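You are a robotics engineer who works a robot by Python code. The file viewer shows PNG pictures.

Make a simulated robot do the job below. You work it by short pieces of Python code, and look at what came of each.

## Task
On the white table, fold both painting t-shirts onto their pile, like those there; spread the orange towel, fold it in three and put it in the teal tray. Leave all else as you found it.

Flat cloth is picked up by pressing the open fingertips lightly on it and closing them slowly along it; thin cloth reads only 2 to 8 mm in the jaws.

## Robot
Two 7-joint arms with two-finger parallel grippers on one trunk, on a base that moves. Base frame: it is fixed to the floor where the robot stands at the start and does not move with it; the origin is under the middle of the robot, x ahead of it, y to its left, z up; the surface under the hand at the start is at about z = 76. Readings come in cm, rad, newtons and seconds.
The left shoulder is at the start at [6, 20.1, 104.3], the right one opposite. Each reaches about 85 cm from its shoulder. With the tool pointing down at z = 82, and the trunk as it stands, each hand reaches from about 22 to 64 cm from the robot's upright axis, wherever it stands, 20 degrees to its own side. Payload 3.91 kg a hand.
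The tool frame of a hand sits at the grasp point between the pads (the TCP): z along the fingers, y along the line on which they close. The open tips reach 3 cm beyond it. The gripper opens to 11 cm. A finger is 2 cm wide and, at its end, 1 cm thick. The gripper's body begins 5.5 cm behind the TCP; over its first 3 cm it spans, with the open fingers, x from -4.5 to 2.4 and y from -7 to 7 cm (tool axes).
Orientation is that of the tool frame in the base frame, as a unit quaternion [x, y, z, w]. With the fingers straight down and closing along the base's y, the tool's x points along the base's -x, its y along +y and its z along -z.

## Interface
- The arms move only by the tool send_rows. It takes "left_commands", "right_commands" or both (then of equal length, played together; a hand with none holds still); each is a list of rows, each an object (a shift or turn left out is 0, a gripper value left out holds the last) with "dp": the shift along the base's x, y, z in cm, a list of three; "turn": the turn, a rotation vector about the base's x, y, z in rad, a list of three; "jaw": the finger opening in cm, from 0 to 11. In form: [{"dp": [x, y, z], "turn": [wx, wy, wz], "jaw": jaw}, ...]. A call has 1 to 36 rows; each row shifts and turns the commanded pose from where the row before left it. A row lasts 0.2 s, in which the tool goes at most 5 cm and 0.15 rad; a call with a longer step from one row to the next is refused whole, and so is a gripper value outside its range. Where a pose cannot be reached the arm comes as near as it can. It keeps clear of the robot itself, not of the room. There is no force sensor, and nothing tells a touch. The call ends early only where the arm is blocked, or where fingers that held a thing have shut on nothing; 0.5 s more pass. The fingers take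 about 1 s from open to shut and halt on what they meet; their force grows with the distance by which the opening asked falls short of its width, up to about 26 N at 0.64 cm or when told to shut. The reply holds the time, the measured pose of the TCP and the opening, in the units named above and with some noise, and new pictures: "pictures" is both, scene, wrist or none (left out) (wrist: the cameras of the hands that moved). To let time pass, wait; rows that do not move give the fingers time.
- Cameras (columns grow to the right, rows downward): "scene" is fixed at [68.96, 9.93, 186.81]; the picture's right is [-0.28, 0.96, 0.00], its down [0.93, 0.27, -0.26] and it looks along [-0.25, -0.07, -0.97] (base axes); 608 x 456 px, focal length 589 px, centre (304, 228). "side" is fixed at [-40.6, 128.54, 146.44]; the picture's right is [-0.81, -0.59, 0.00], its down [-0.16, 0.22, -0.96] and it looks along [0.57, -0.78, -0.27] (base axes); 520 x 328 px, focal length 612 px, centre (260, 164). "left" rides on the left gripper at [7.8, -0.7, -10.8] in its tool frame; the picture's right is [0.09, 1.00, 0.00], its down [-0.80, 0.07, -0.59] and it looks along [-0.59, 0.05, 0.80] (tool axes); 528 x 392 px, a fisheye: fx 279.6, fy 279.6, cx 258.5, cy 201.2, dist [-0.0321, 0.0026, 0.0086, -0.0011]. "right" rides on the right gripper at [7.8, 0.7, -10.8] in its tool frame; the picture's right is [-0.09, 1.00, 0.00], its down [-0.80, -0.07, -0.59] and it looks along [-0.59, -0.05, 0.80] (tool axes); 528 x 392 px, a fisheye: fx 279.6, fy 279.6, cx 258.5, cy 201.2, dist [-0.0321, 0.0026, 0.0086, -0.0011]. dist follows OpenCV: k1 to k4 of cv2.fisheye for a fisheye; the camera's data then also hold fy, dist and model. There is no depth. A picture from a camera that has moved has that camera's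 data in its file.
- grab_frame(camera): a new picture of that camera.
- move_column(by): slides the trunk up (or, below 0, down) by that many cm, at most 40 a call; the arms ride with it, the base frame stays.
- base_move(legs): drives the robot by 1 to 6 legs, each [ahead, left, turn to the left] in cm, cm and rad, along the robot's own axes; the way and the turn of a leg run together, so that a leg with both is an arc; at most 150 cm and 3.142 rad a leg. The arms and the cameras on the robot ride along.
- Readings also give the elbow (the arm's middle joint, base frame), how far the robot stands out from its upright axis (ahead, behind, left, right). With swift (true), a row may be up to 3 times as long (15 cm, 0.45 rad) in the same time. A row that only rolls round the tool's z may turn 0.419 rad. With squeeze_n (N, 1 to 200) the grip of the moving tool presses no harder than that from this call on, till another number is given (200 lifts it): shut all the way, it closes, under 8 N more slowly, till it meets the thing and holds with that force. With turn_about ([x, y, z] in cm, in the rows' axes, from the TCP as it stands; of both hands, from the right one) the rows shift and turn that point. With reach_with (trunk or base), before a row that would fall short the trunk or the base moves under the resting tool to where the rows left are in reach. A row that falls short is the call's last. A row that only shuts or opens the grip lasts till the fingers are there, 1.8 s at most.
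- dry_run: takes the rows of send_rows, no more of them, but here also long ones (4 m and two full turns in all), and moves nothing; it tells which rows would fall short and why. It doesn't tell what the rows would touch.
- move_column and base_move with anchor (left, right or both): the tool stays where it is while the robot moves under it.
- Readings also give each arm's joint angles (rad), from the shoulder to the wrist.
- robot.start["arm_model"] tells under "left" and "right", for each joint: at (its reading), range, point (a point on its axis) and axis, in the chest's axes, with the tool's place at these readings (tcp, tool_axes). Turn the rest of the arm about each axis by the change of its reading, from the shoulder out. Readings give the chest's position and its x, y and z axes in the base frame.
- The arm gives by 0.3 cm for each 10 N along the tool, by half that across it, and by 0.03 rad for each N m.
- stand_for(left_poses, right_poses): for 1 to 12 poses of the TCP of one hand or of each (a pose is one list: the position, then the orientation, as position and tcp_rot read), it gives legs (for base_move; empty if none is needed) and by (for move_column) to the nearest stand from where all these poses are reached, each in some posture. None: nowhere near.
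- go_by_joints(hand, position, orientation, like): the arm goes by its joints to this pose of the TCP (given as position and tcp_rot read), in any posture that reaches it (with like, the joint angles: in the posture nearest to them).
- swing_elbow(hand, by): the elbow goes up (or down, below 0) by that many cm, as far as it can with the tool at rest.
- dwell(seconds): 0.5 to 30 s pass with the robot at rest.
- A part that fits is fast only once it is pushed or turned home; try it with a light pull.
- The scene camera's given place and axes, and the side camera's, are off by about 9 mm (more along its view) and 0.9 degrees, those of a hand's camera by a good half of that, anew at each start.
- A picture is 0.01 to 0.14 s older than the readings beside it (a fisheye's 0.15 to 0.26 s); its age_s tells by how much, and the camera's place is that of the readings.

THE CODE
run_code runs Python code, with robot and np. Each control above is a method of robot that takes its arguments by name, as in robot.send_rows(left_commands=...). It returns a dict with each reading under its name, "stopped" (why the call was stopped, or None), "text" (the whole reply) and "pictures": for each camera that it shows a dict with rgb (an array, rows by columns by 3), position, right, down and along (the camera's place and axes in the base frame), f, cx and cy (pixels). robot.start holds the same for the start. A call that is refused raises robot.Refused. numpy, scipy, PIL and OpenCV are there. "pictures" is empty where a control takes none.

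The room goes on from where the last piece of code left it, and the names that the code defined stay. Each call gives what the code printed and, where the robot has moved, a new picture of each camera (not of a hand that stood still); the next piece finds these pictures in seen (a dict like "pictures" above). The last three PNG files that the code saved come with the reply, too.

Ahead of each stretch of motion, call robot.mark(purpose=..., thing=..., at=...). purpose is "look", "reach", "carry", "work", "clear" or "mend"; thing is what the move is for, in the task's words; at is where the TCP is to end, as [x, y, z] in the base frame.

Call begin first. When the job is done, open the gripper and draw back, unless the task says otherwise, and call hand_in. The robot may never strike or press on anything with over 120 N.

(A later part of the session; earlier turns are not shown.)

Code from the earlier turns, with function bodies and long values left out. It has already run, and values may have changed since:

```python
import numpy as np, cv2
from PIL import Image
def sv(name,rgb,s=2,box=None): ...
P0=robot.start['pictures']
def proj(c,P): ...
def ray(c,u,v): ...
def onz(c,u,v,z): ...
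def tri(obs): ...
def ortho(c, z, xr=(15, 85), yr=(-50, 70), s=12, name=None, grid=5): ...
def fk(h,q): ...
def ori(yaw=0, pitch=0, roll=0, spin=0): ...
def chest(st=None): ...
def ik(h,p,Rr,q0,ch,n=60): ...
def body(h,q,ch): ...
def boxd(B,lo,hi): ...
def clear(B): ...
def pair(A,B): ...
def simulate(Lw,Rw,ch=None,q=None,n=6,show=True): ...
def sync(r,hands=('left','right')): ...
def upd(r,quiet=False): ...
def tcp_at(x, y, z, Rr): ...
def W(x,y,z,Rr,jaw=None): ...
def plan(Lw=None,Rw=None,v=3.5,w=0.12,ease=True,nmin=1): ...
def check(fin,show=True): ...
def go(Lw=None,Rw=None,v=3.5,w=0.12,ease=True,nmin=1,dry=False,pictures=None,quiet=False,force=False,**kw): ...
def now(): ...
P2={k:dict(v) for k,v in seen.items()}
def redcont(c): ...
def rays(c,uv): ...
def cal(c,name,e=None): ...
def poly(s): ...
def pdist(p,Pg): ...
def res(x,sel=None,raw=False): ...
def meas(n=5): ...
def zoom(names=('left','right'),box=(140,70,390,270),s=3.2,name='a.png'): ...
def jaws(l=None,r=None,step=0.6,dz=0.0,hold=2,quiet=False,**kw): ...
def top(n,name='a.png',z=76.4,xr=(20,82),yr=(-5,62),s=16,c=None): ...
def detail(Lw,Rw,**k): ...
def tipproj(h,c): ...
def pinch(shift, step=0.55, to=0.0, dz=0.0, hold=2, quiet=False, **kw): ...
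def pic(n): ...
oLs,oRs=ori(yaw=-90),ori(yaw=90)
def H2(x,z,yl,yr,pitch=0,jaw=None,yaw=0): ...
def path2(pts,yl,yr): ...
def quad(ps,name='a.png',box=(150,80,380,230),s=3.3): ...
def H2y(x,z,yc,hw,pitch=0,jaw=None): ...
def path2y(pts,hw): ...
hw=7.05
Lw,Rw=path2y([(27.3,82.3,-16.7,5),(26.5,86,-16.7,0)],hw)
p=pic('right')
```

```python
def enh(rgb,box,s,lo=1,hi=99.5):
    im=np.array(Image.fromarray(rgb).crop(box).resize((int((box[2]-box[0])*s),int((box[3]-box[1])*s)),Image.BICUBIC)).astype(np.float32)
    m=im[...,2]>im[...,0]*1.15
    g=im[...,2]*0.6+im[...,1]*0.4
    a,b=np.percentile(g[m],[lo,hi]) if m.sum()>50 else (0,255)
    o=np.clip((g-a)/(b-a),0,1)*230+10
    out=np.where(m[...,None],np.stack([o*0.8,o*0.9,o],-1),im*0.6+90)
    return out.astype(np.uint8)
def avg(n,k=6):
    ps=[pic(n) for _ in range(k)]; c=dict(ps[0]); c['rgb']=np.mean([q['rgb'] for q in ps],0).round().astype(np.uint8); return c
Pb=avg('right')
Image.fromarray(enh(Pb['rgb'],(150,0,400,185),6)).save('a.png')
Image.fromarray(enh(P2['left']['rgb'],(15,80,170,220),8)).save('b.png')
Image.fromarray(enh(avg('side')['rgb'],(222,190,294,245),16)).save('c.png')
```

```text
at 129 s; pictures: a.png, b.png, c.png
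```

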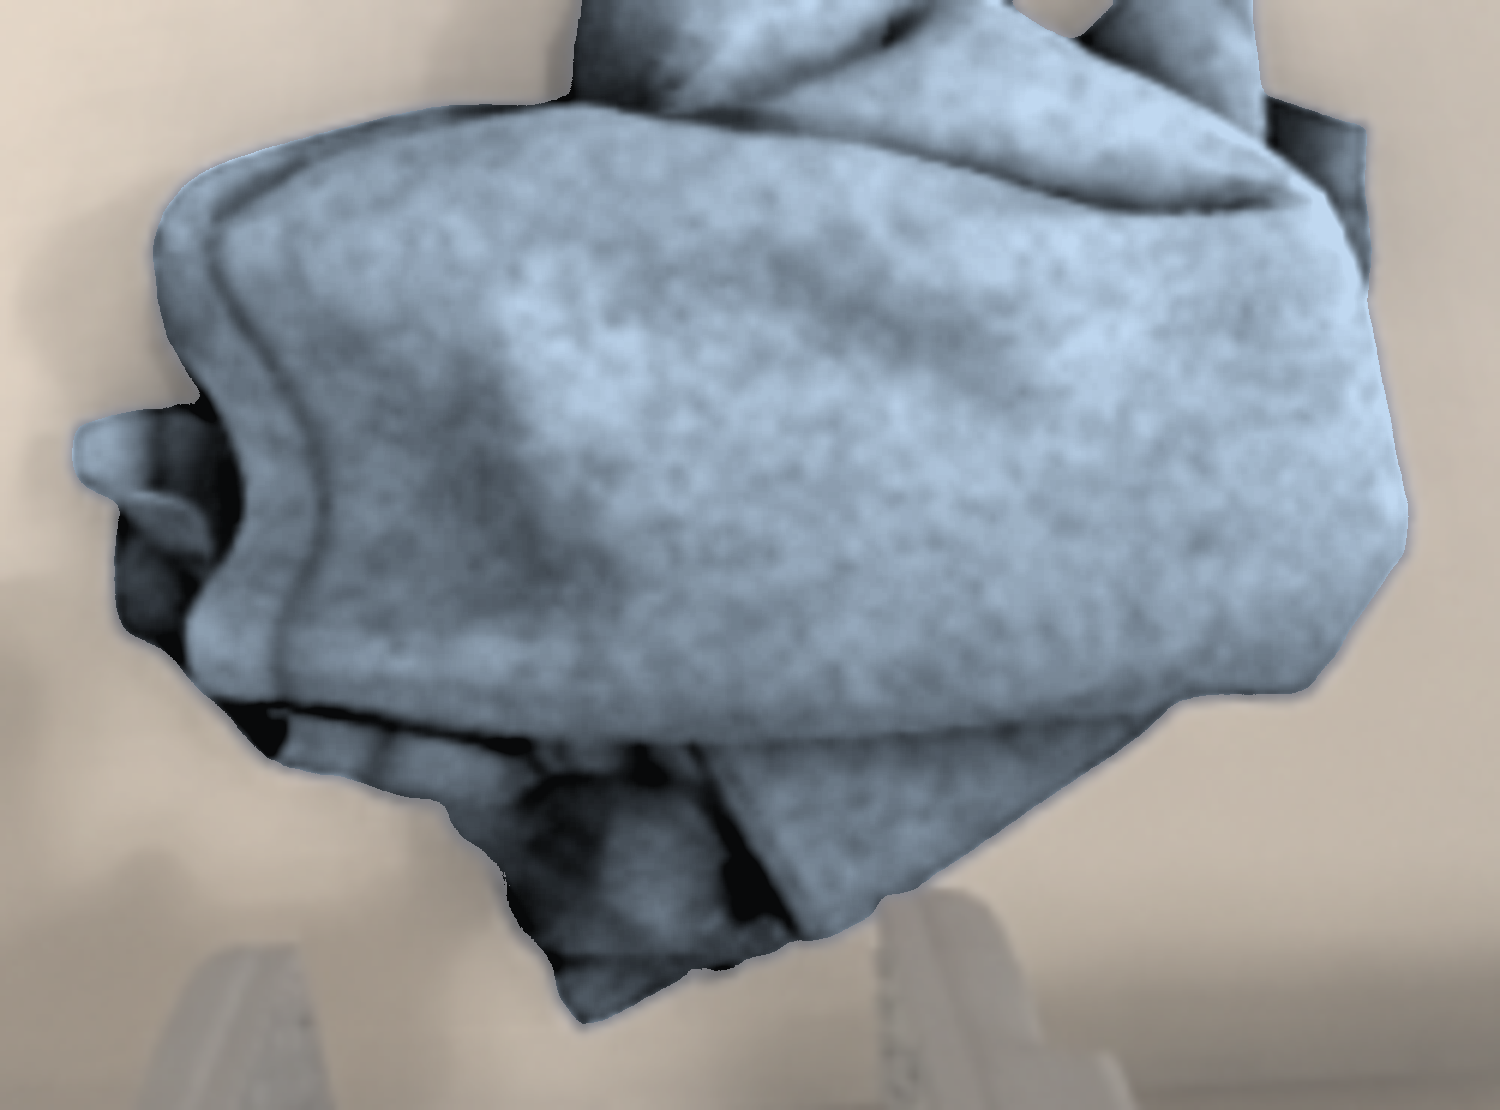

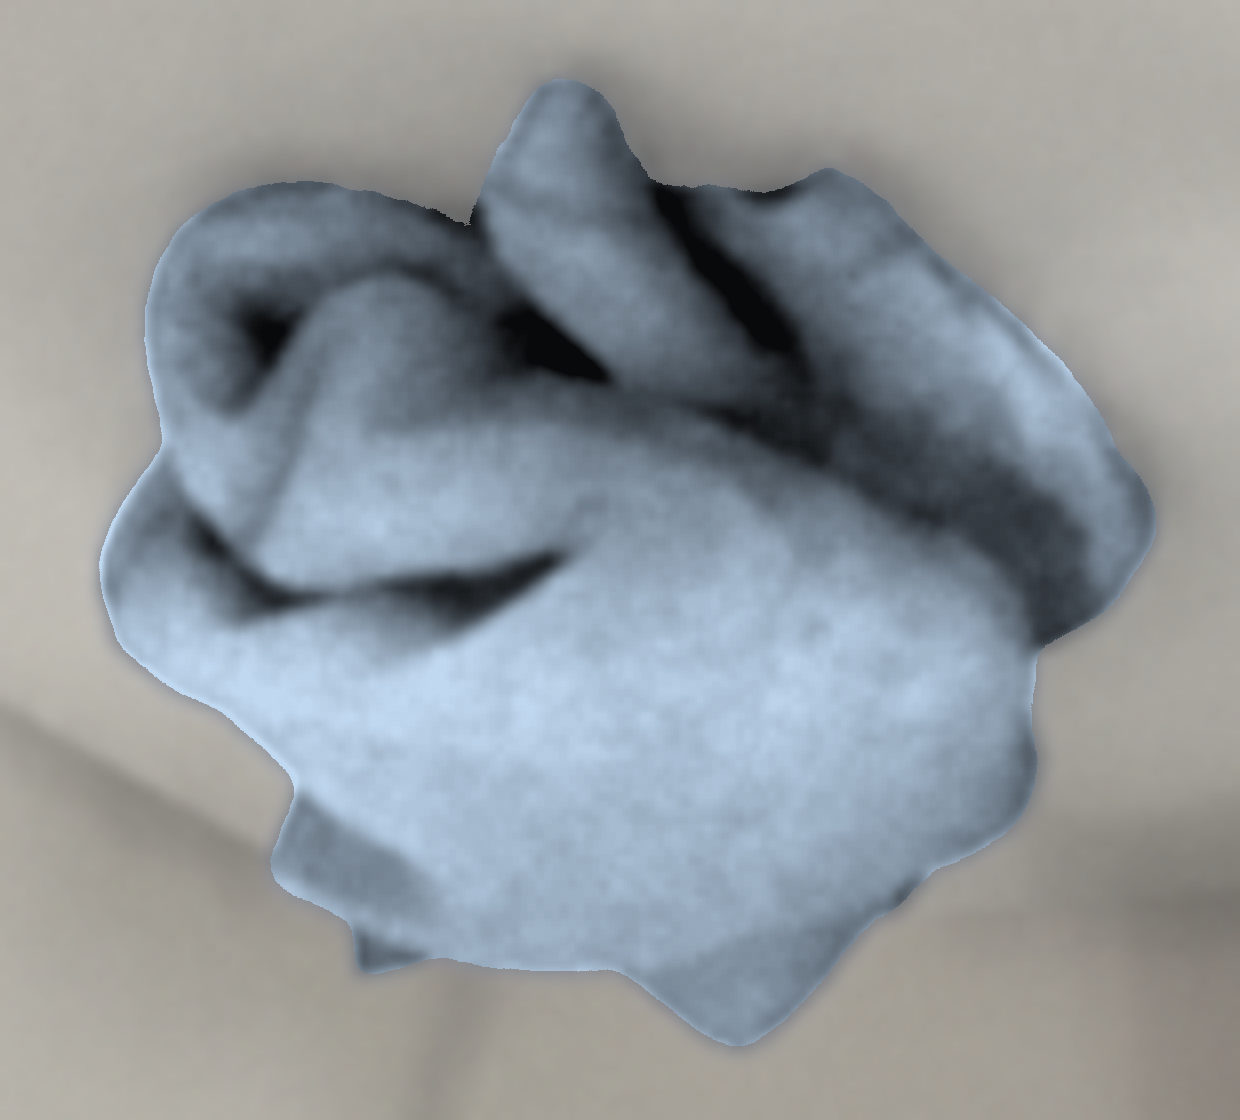

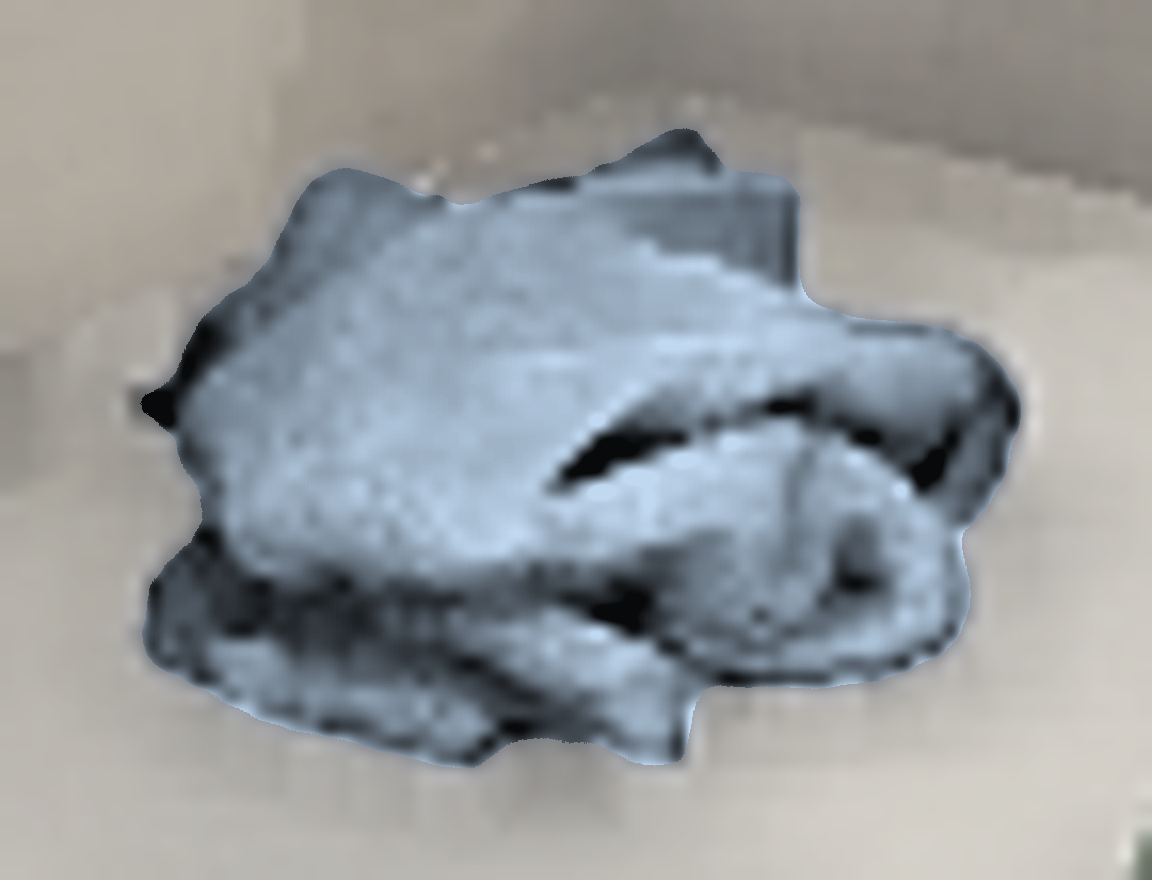

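```python
cs=cal(P0['scene'],'scene'); cr=cal(Pb,'right')
print('hem near',tri([(cs,136.7,307.2),(cr,176.7,38.3)]))
print('hem far',tri([(cs,120.6,336.1),(cr,181.7,108.3)]))
print('tab',tri([(cs,118.3,324.5),(cr,162.5,74)]))
print('corner on top',tri([(cs,154.5,379.5),(cr,284,156)]))
print('far tip',tri([(cs,129,406),(cr,247.5,170)]))
robot.mark(purpose='reach',thing='blue painting t-shirt: hem corner',at=list(tcp_at(68,-26,80,ori(yaw=25))))
go(None,[W(67,-26,86.5,ori(pitch=8,yaw=30),4)]); now()
Pb2=avg('right')
Image.fromarray(enh(Pb2['rgb'],(150,0,450,220),5)).save('a.png')
```

```text
hem near (array([ 62.22, -24.42,  77.61]), [array([-0.7, -0.1]), array([ 1.3, -0.4])])
hem far (array([ 68.03, -24.35,  81.03]), [array([-1. , -0.3]), array([ 2. , -0.5])])
tab (array([ 66.09, -27.09,  76.16]), [array([-0.9, -0.3]), array([ 1.7, -0.3])])
corner on top (array([ 73.4 , -15.61,  82.4 ]), [array([-0.9,  0.1]), array([ 1.3, -0.7])])
far tip (array([ 79.16, -19.65,  77.5 ]), [array([-1.1, -0. ]), array([ 1.4, -0.6])])
rows 6 {'r_ikerr': 0.0, 'rshelf': 7.4, 'rwall': 8.8}
t 130.6 stopped: None base [1.65, 5.6, 0.002] chest z 104.36
  left [ 38.29  11.9  106.92] err [-0.02 -0.04 -0.12] ang 0.005 jaw 4.05 elb [17.4, 35.9, 135.1] q [-0.093, 0.293, 0.63, 1.85, -0.503, 1.255, 0.735]
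  right [ 67.44 -25.92  89.48] err [ 0.01 -0.17 -0.12] ang 0.005 jaw 3.97 elb [35.1, -26.7, 119.7] q [0.218, 0.991, 0.108, 0.874, -0.377, 1.131, -0.578]
{'left': {'shelf': np.float64(16.6), 'table': np.float64(23.1), 'wall': np.float64(46.1)}, 'right': {'shelf': np.float64(15.9), 'table': np.float64(18.0), 'wall': np.float64(8.5)}} pair 23.8
at 131 s; pictures: scene, right, side, a.png
```

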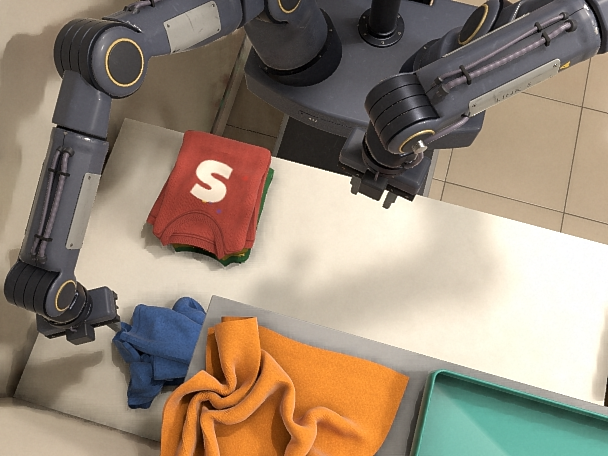

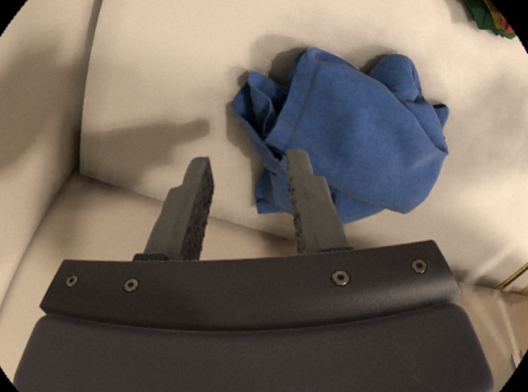

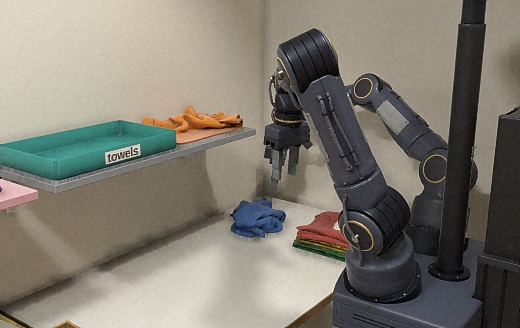

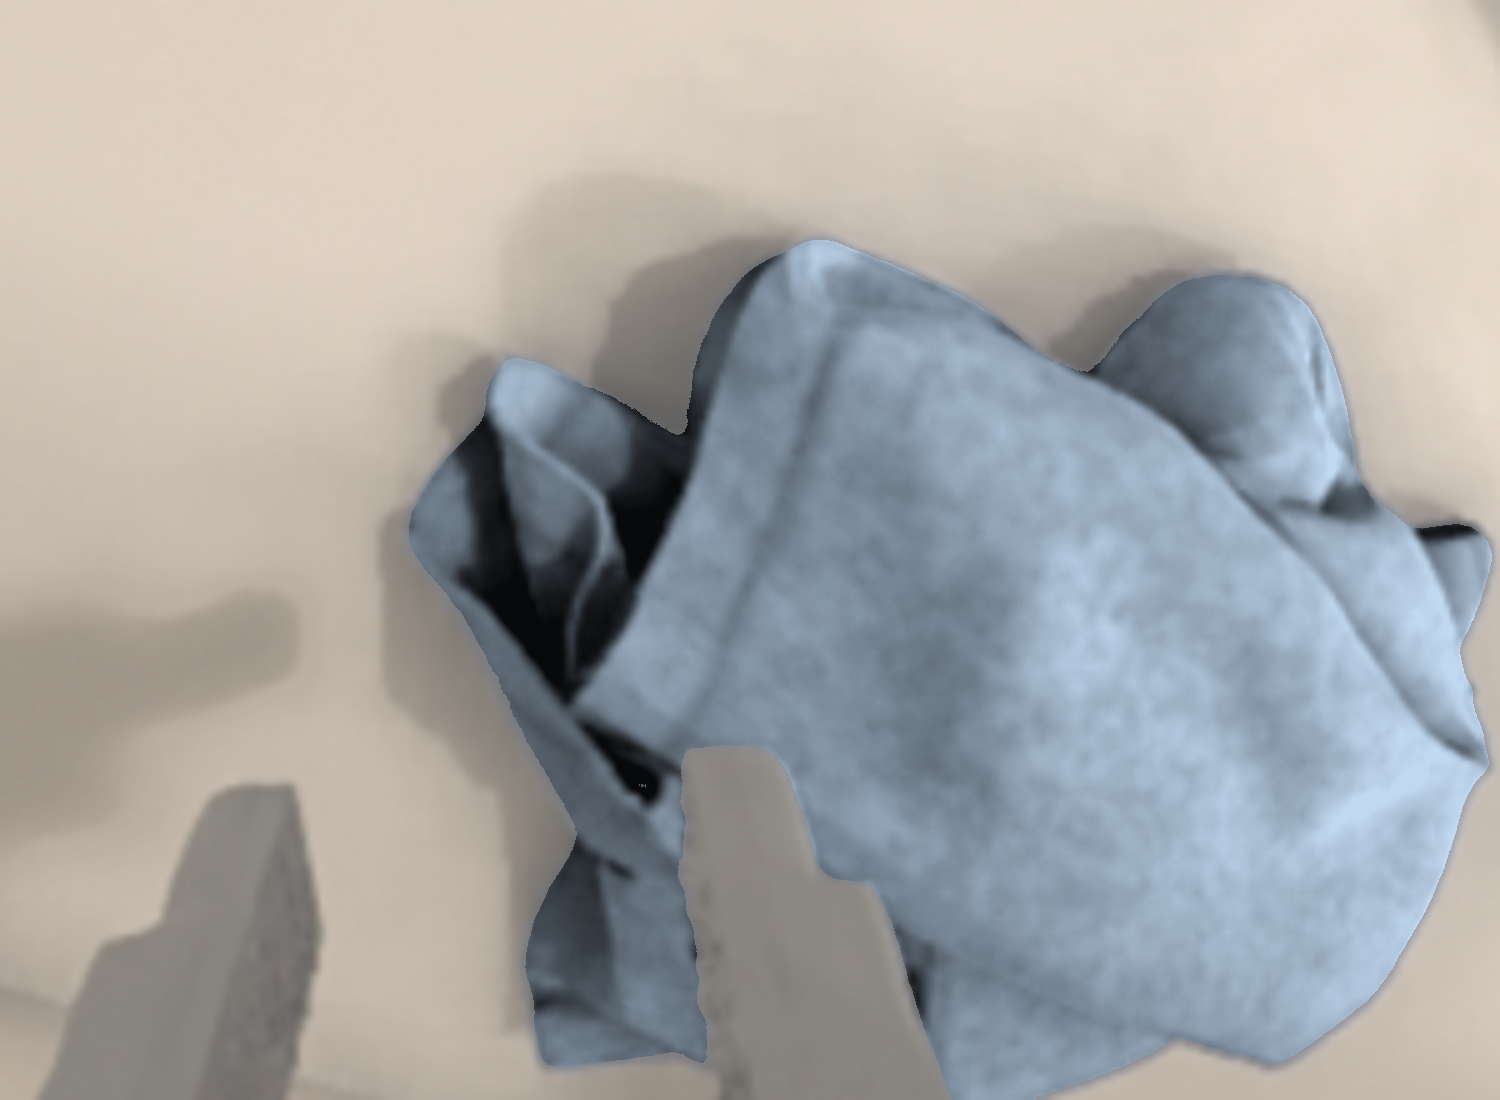

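```python
cr2=cal(Pb2,'right')
print('hem far',tri([(cs,120.6,336.1),(cr,181.7,112),(cr2,264.5,141)]))
print('outer point',tri([(cs,112.3,340),(cr2,232,105)]))
go(None,[W(67.3,-23.6,83.5,ori(yaw=88,spin=0),3.2)]); now()
Pb3=avg('right')
Image.fromarray(enh(Pb3['rgb'],(120,30,420,260),5)).save('a.png')
```

```text
hem far (array([ 68.23, -24.26,  81.78]), [array([-2.2,  0.6]), array([1.8, 1.7]), array([ 4.4, -4.1])])
outer point (array([ 69.19, -26.91,  76.57]), [array([-0.7,  0.4]), array([ 1.3, -0.6])])
rows 11 {'r_ikerr': 0.0, 'rwall': 7.5}
t 133.3 stopped: None base [1.65, 5.6, 0.002] chest z 104.36
  left [ 38.28  11.91 106.92] err [-0.03 -0.03 -0.12] ang 0.005 jaw 4.05 elb [17.4, 35.9, 135.1] q [-0.093, 0.293, 0.63, 1.85, -0.503, 1.255, 0.735]
  right [ 67.34 -23.73  86.42] err [ 0.04 -0.13 -0.08] ang 0.005 jaw 3.35 elb [37.31, -25.4, 116.1] q [0.201, 1.121, 0.208, 0.759, -0.559, 1.276, -1.484]
{'left': {'shelf': np.float64(16.6), 'table': np.float64(23.1), 'wall': np.float64(46.1)}, 'right': {'shelf': np.float64(13.4), 'table': np.float64(15.0), 'wall': np.float64(7.8)}} pair 22.7
at 133 s; pictures: scene, right, side, a.png
```

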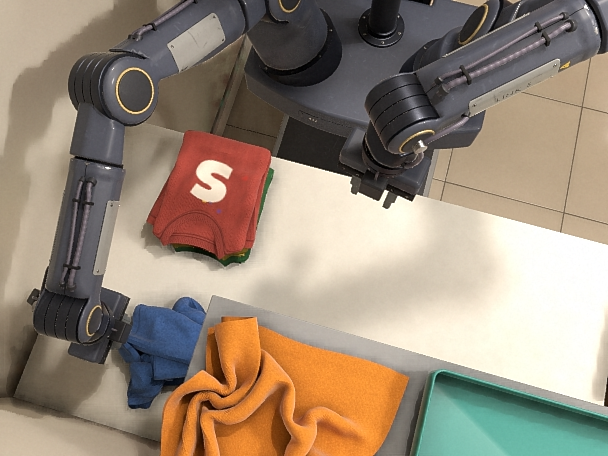

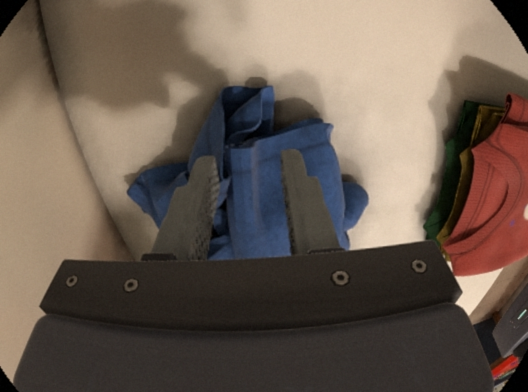

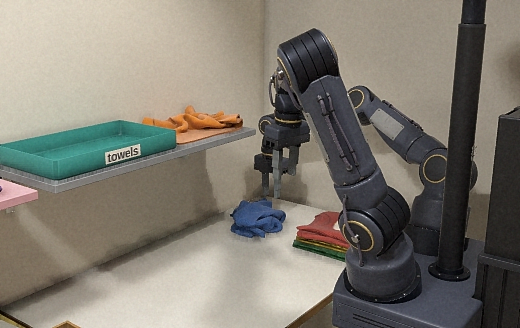

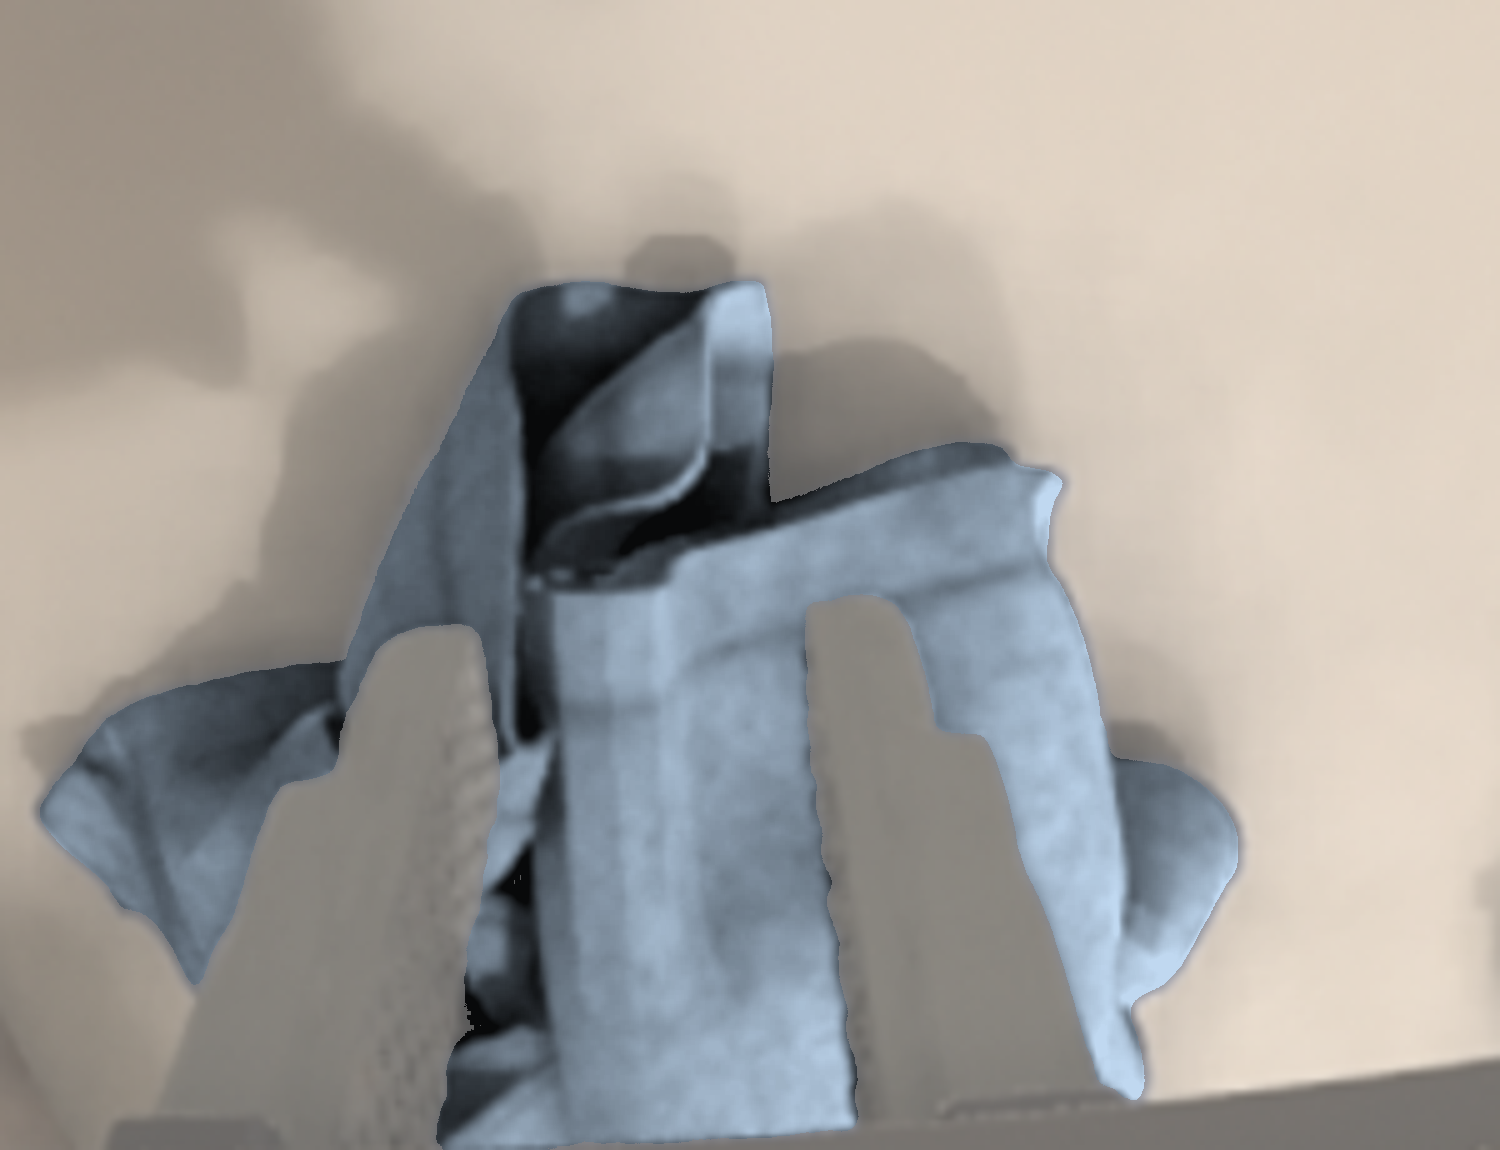

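```python
cr3=cal(Pb3,'right')
print(tri([(cr3,242,148),(cr2,270,136),(cr,181.7,104)]))
print('stitch at ridge',tri([(cr3,242,171.5),(cr2,288,143),(cr,196,108)]))
print('flap end',tri([(cr3,223,179),(cr2,282,168),(cs,140,357)]))
robot.mark(purpose='work',thing='blue painting t-shirt: pinch the hem',at=list(tcp_at(67.4,-23.2,79.8,ori(yaw=88))))
go(None,[W(67.4,-23.1,79.8,ori(yaw=88))],v=1.5,quiet=True)
pa=pic('right')
jaws(None,0,step=0.7,hold=1)
pb=pic('right')
Image.fromarray(np.hstack([enh(p['rgb'],(170,70,340,230),4.5) for p in (pa,pb)])).save('a.png')
```

```text
(array([ 67.84, -24.22,  81.66]), [array([ 2.6, -1.9]), array([ 1.7, -4. ]), array([1.5, 5.2])])
stitch at ridge (array([ 67.97, -22.88,  82.05]), [array([ 3.5, -2.7]), array([0.1, 0.1]), array([1.5, 2.6])])
flap end (array([ 70.75, -20.65,  79.4 ]), [array([-8.8,  2.3]), array([10. , -7.4]), array([-3.7,  0.3])])
t 136.6 stopped: None base [1.65, 5.6, 0.002] chest z 104.25
  left [ 38.29  11.91 106.92] err [-0.02 -0.03 -0.12] ang 0.005 jaw 4.05 elb [17.3, 35.9, 135.0] q [-0.093, 0.291, 0.63, 1.848, -0.501, 1.258, 0.735]
  right [ 67.4  -23.2   82.74] err [ 0.   -0.1  -0.06] ang 0.008 jaw 0.24 elb [38.0, -25.4, 114.0] q [0.218, 1.182, 0.227, 0.756, -0.59, 1.229, -1.464]
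at 137 s; pictures: scene, right, side, a.png
```

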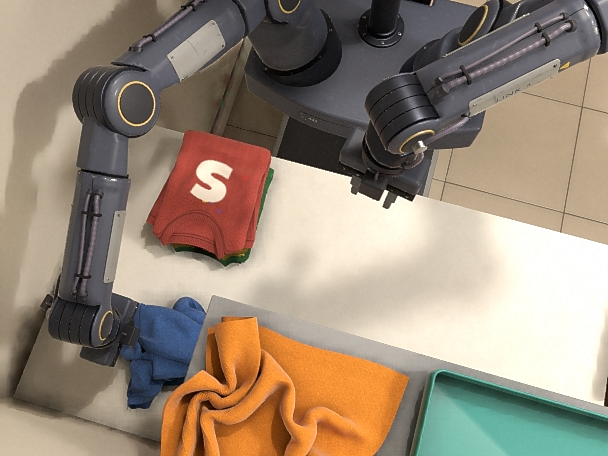

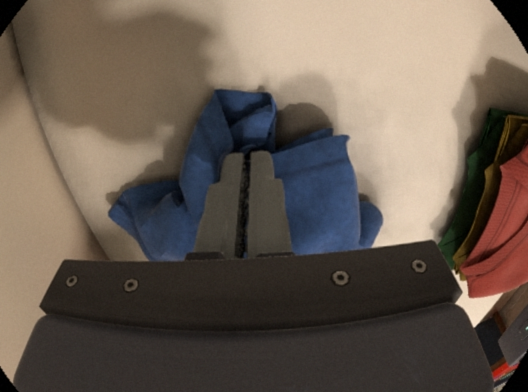

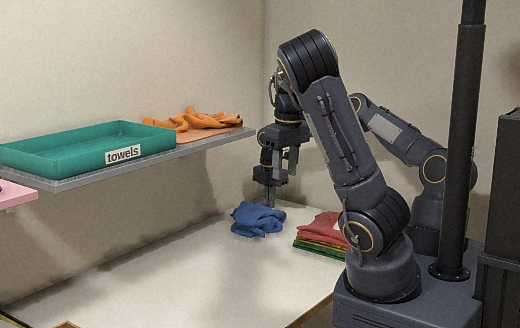

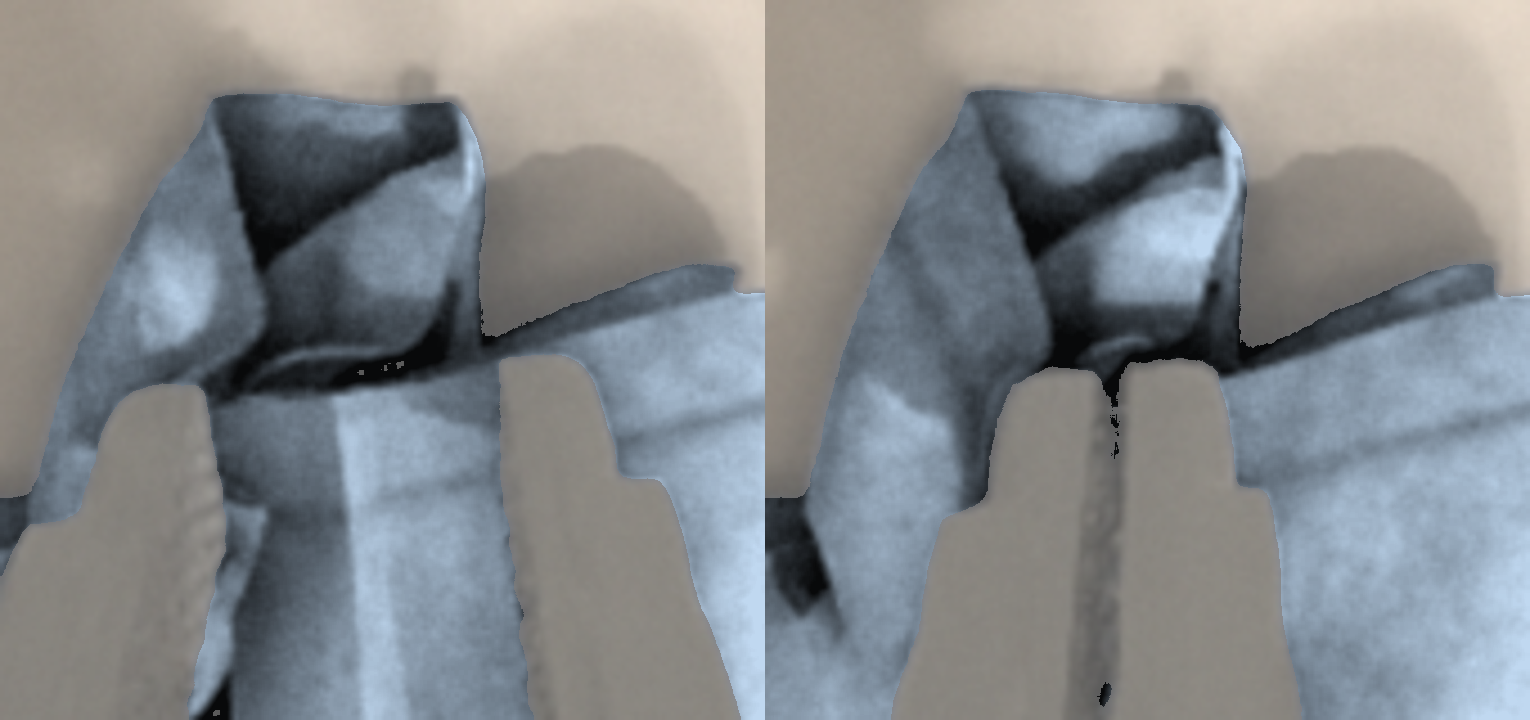

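```python
robot.mark(purpose='carry',thing='blue painting t-shirt: lift it to hang',at=list(tcp_at(56,-17,132,ori(spin=88,pitch=50))))
go(None,[W(67,-22.5,90,ori(spin=88,pitch=3)),W(65,-21,102,ori(spin=88,pitch=16))],v=2.6)
```

```text
rows 11 {'r_ikerr': 0.0, 'rwall': 8.6}
t 139.2 stopped: None base [1.65, 5.6, 0.002] chest z 104.25
  left [ 38.3   11.92 106.91] err [-0.01 -0.02 -0.13] ang 0.007 jaw 4.05 elb [17.4, 35.9, 135.0] q [-0.093, 0.293, 0.63, 1.847, -0.501, 1.258, 0.733]
  right [ 64.21 -21.04 104.78] err [ 0.03 -0.1  -0.1 ] ang 0.006 jaw 0.24 elb [27.9, -26.3, 128.5] q [0.127, 0.656, 0.272, 1.112, -0.565, 1.175, -1.353]
at 139 s; pictures: scene, right, side
```

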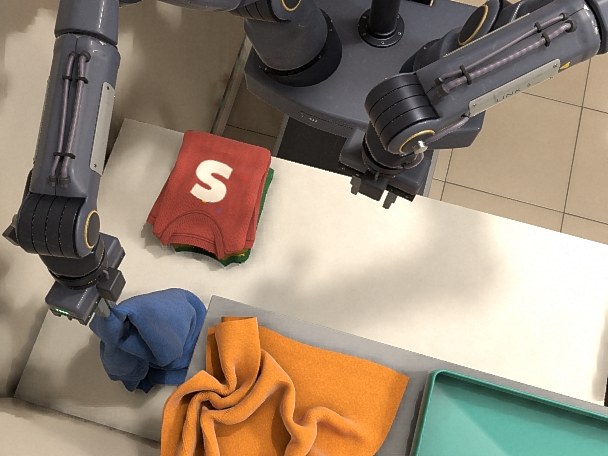

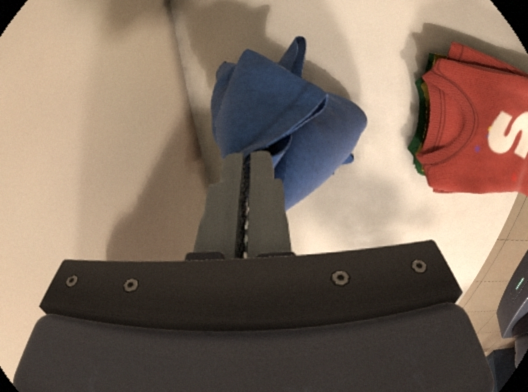

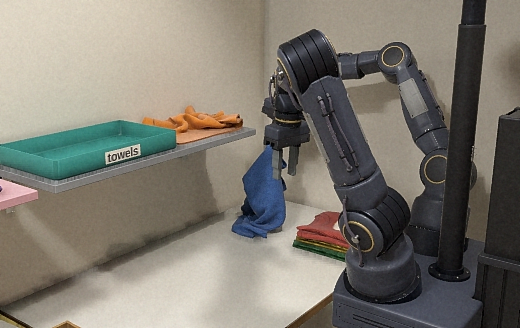

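```python
Rw=[W(62,-20,118,ori(spin=88,pitch=32)),W(56,-18,133,ori(spin=88,pitch=45)),W(49,-8,135,ori(spin=80,pitch=42,yaw=8)),W(46,14,131,ori(spin=65,pitch=38,yaw=28))]
Lw=[W(38,22,106,ori(yaw=-15,pitch=10)),W(38,32,108,ori(yaw=-25,pitch=18)),W(38,40,108,ori(yaw=-40,pitch=25)),W(40,42,108,ori(yaw=-55,pitch=35))]
go(Lw,Rw,v=3,dry=True)
robot.mark(purpose='carry',thing='blue painting t-shirt: to the free middle of the table',at=list(Rw[-1][0]))
go(Lw,Rw,v=3); now()
```

```text
rows 24 {'l_ikerr': 0.0, 'r_ikerr': 0.0}
dry: every row is in reach
rows 24 {'l_ikerr': 0.0, 'r_ikerr': 0.0}
t 146.5 stopped: None base [1.65, 5.6, 0.002] chest z 104.28
  left [ 39.46  42.77 110.85] err [-0.02  0.03 -0.18] ang 0.007 jaw 4.05 elb [6.7, 36.9, 136.2] q [0.398, -0.031, -0.197, 1.686, 0.332, 1.3, -1.67]
  right [ 44.26  13.96 133.56] err [ 0.02 -0.13 -0.06] ang 0.006 jaw 0.24 elb [19.9, -16.8, 135.7] q [-0.611, 0.464, 0.62, 1.025, -0.782, 1.466, -0.609]
{'left': {'shelf': np.float64(16.3), 'table': np.float64(23.0), 'wall': np.float64(62.5)}, 'right': {'shelf': np.float64(31.1), 'table': np.float64(23.0), 'wall': np.float64(20.0)}} pair 28.0
at 147 s; pictures: scene, right, left, side
```

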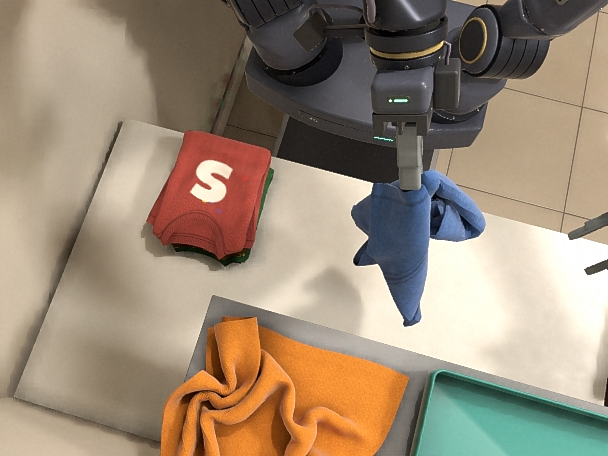

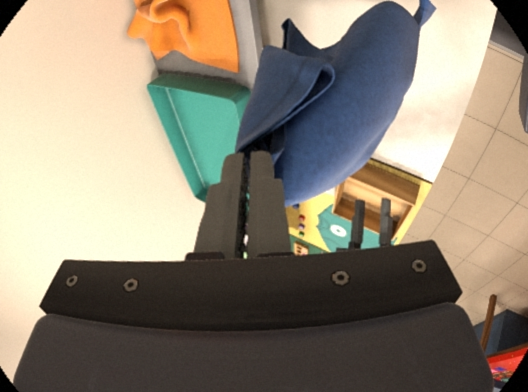

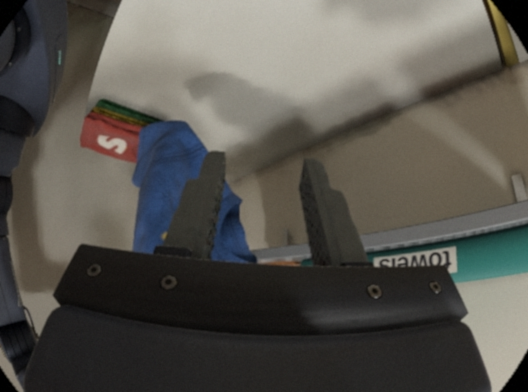

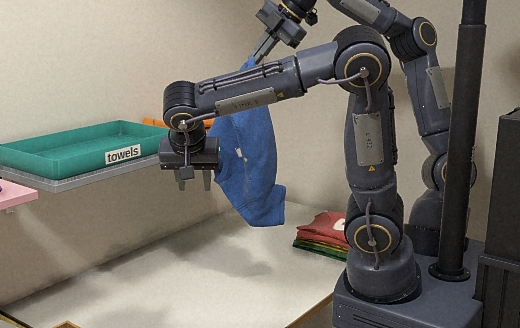

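```python
V={n:avg(n,5) for n in ('scene','side','left','right')}
sv('a.png',V['scene']['rgb'],7,(335,155,505,340))
sv('b.png',V['side']['rgb'],6,(180,30,320,240))
sv('c.png',V['right']['rgb'],5,(200,0,460,230))
```

```text
at 149 s; pictures: a.png, b.png, c.png
```

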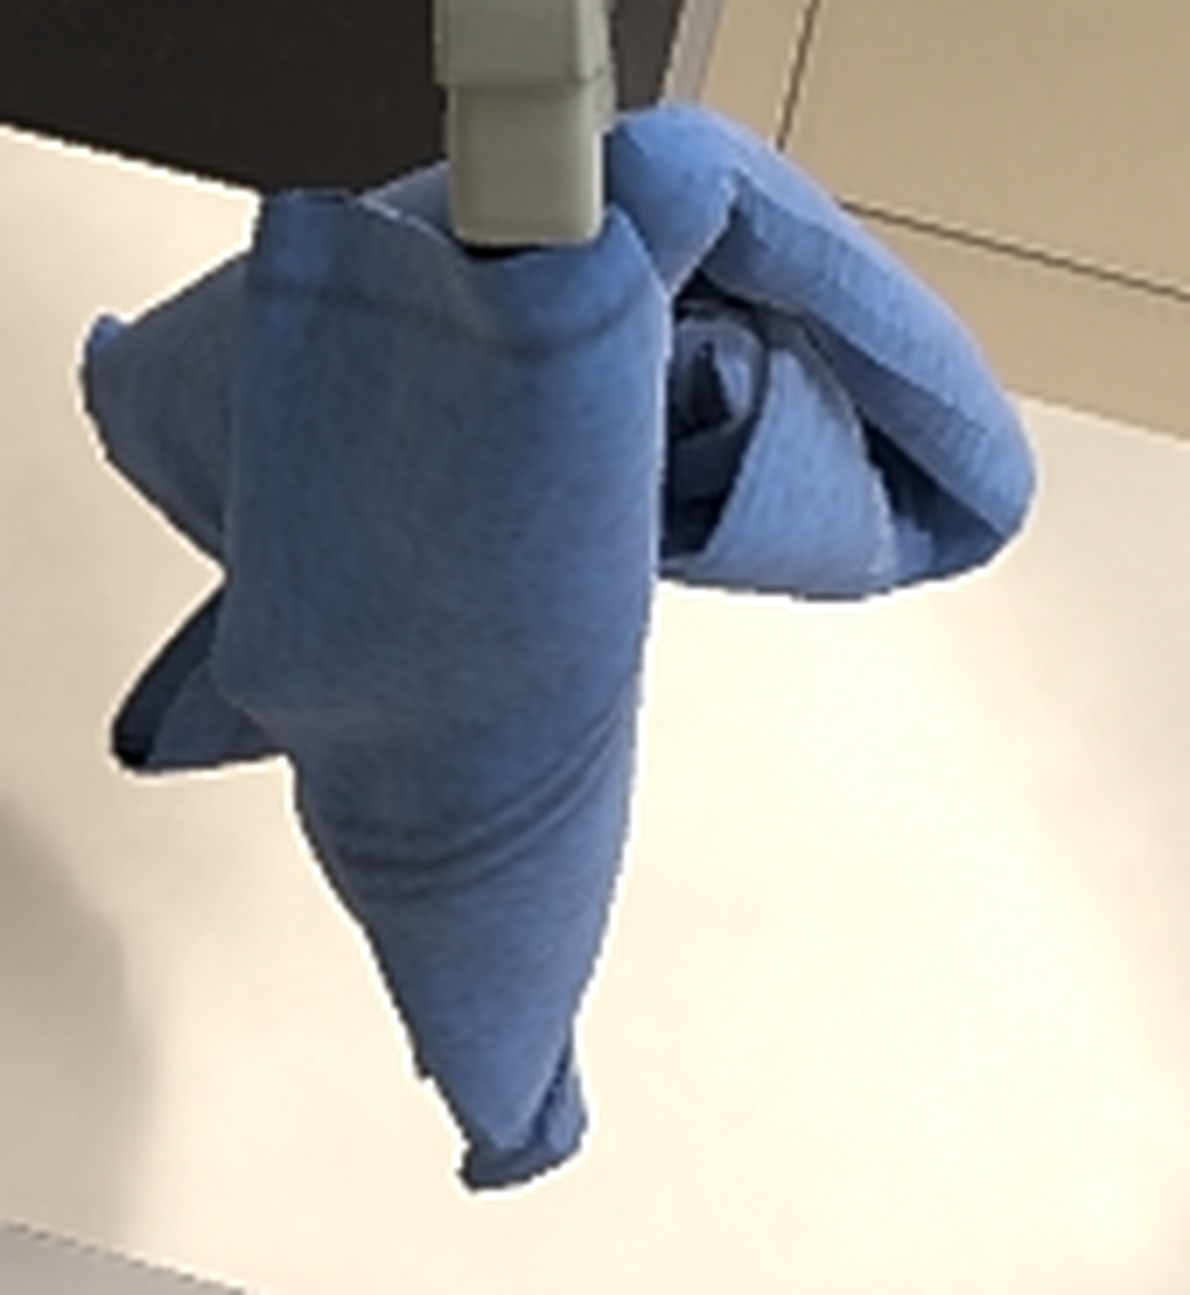

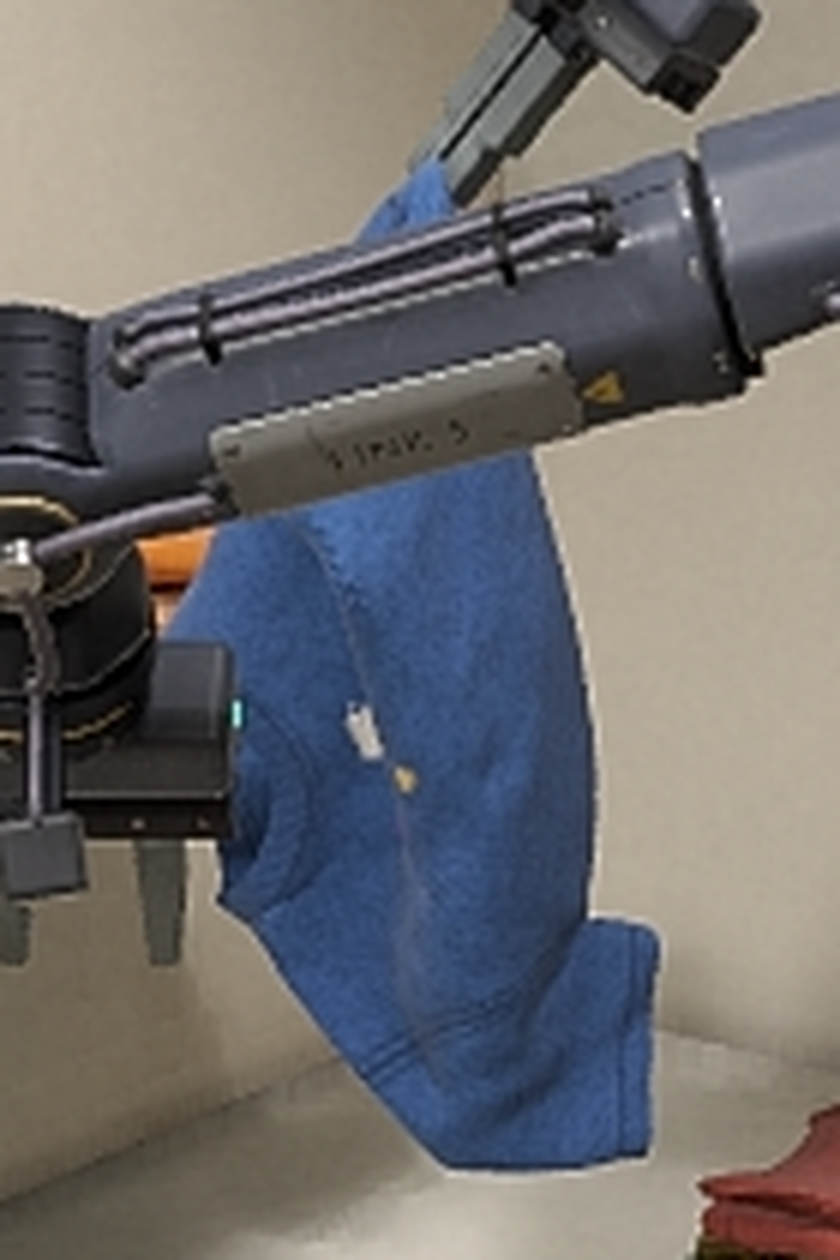

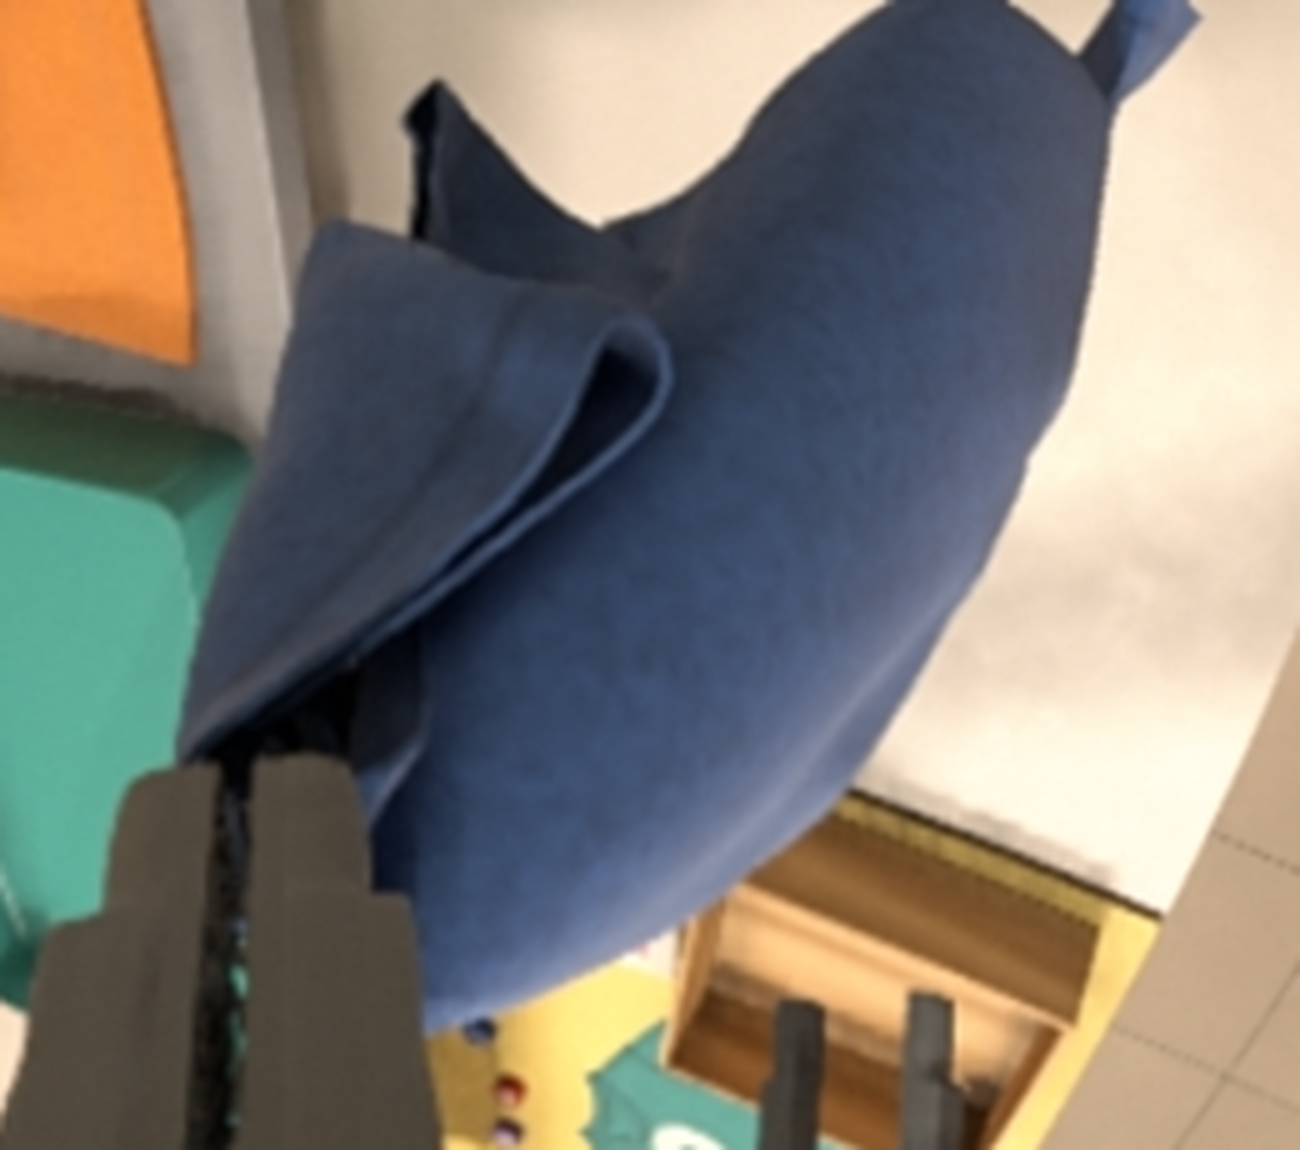

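```python
C={n:cal(V[n],n) for n in V}
print('low sleeve tip',tri([(C['side'],288.3,223.3),(C['left'],142,127)]))
print('collar tip',tri([(C['side'],216.7,180),(C['left'],241,201)]))
robot.mark(purpose='carry',thing='blue painting t-shirt: lay its shoulder line along the table',at=[46,54,83])
r=robot.base_move(legs=[[-1.5,24,0]],anchor='right')
sync(r); upd(r); now()
```

```text
low sleeve tip (array([37.92, 10.72, 91.47]), [array([-1.2,  2.3]), array([-2. ,  3.2])])
collar tip (array([ 56.3 ,  15.78, 100.75]), [array([-0.2,  1. ]), array([-0.4,  1.5])])
t 154.8 stopped: None base [-0.24, 29.29, -0.001] chest z 104.28
  left [ 37.96  66.05 110.9 ] err [0. 0. 0.] ang 0.000 jaw 4.05 elb [5.2, 60.3, 136.2] q [0.396, -0.031, -0.195, 1.686, 0.332, 1.3, -1.667]
  right [ 44.24  13.29 133.66] err [0. 0. 0.] ang 0.000 jaw 0.24 elb [6.8, -2.8, 136.1] q [-0.03, 0.023, 0.466, 1.241, -0.269, 1.367, -1.253]
{'left': {'shelf': np.float64(17.5), 'table': np.float64(23.0), 'wall': np.float64(85.8)}, 'right': {'shelf': np.float64(31.3), 'table': np.float64(23.0), 'wall': np.float64(33.9)}} pair 29.7
at 155 s; pictures: scene, right, left, side
```

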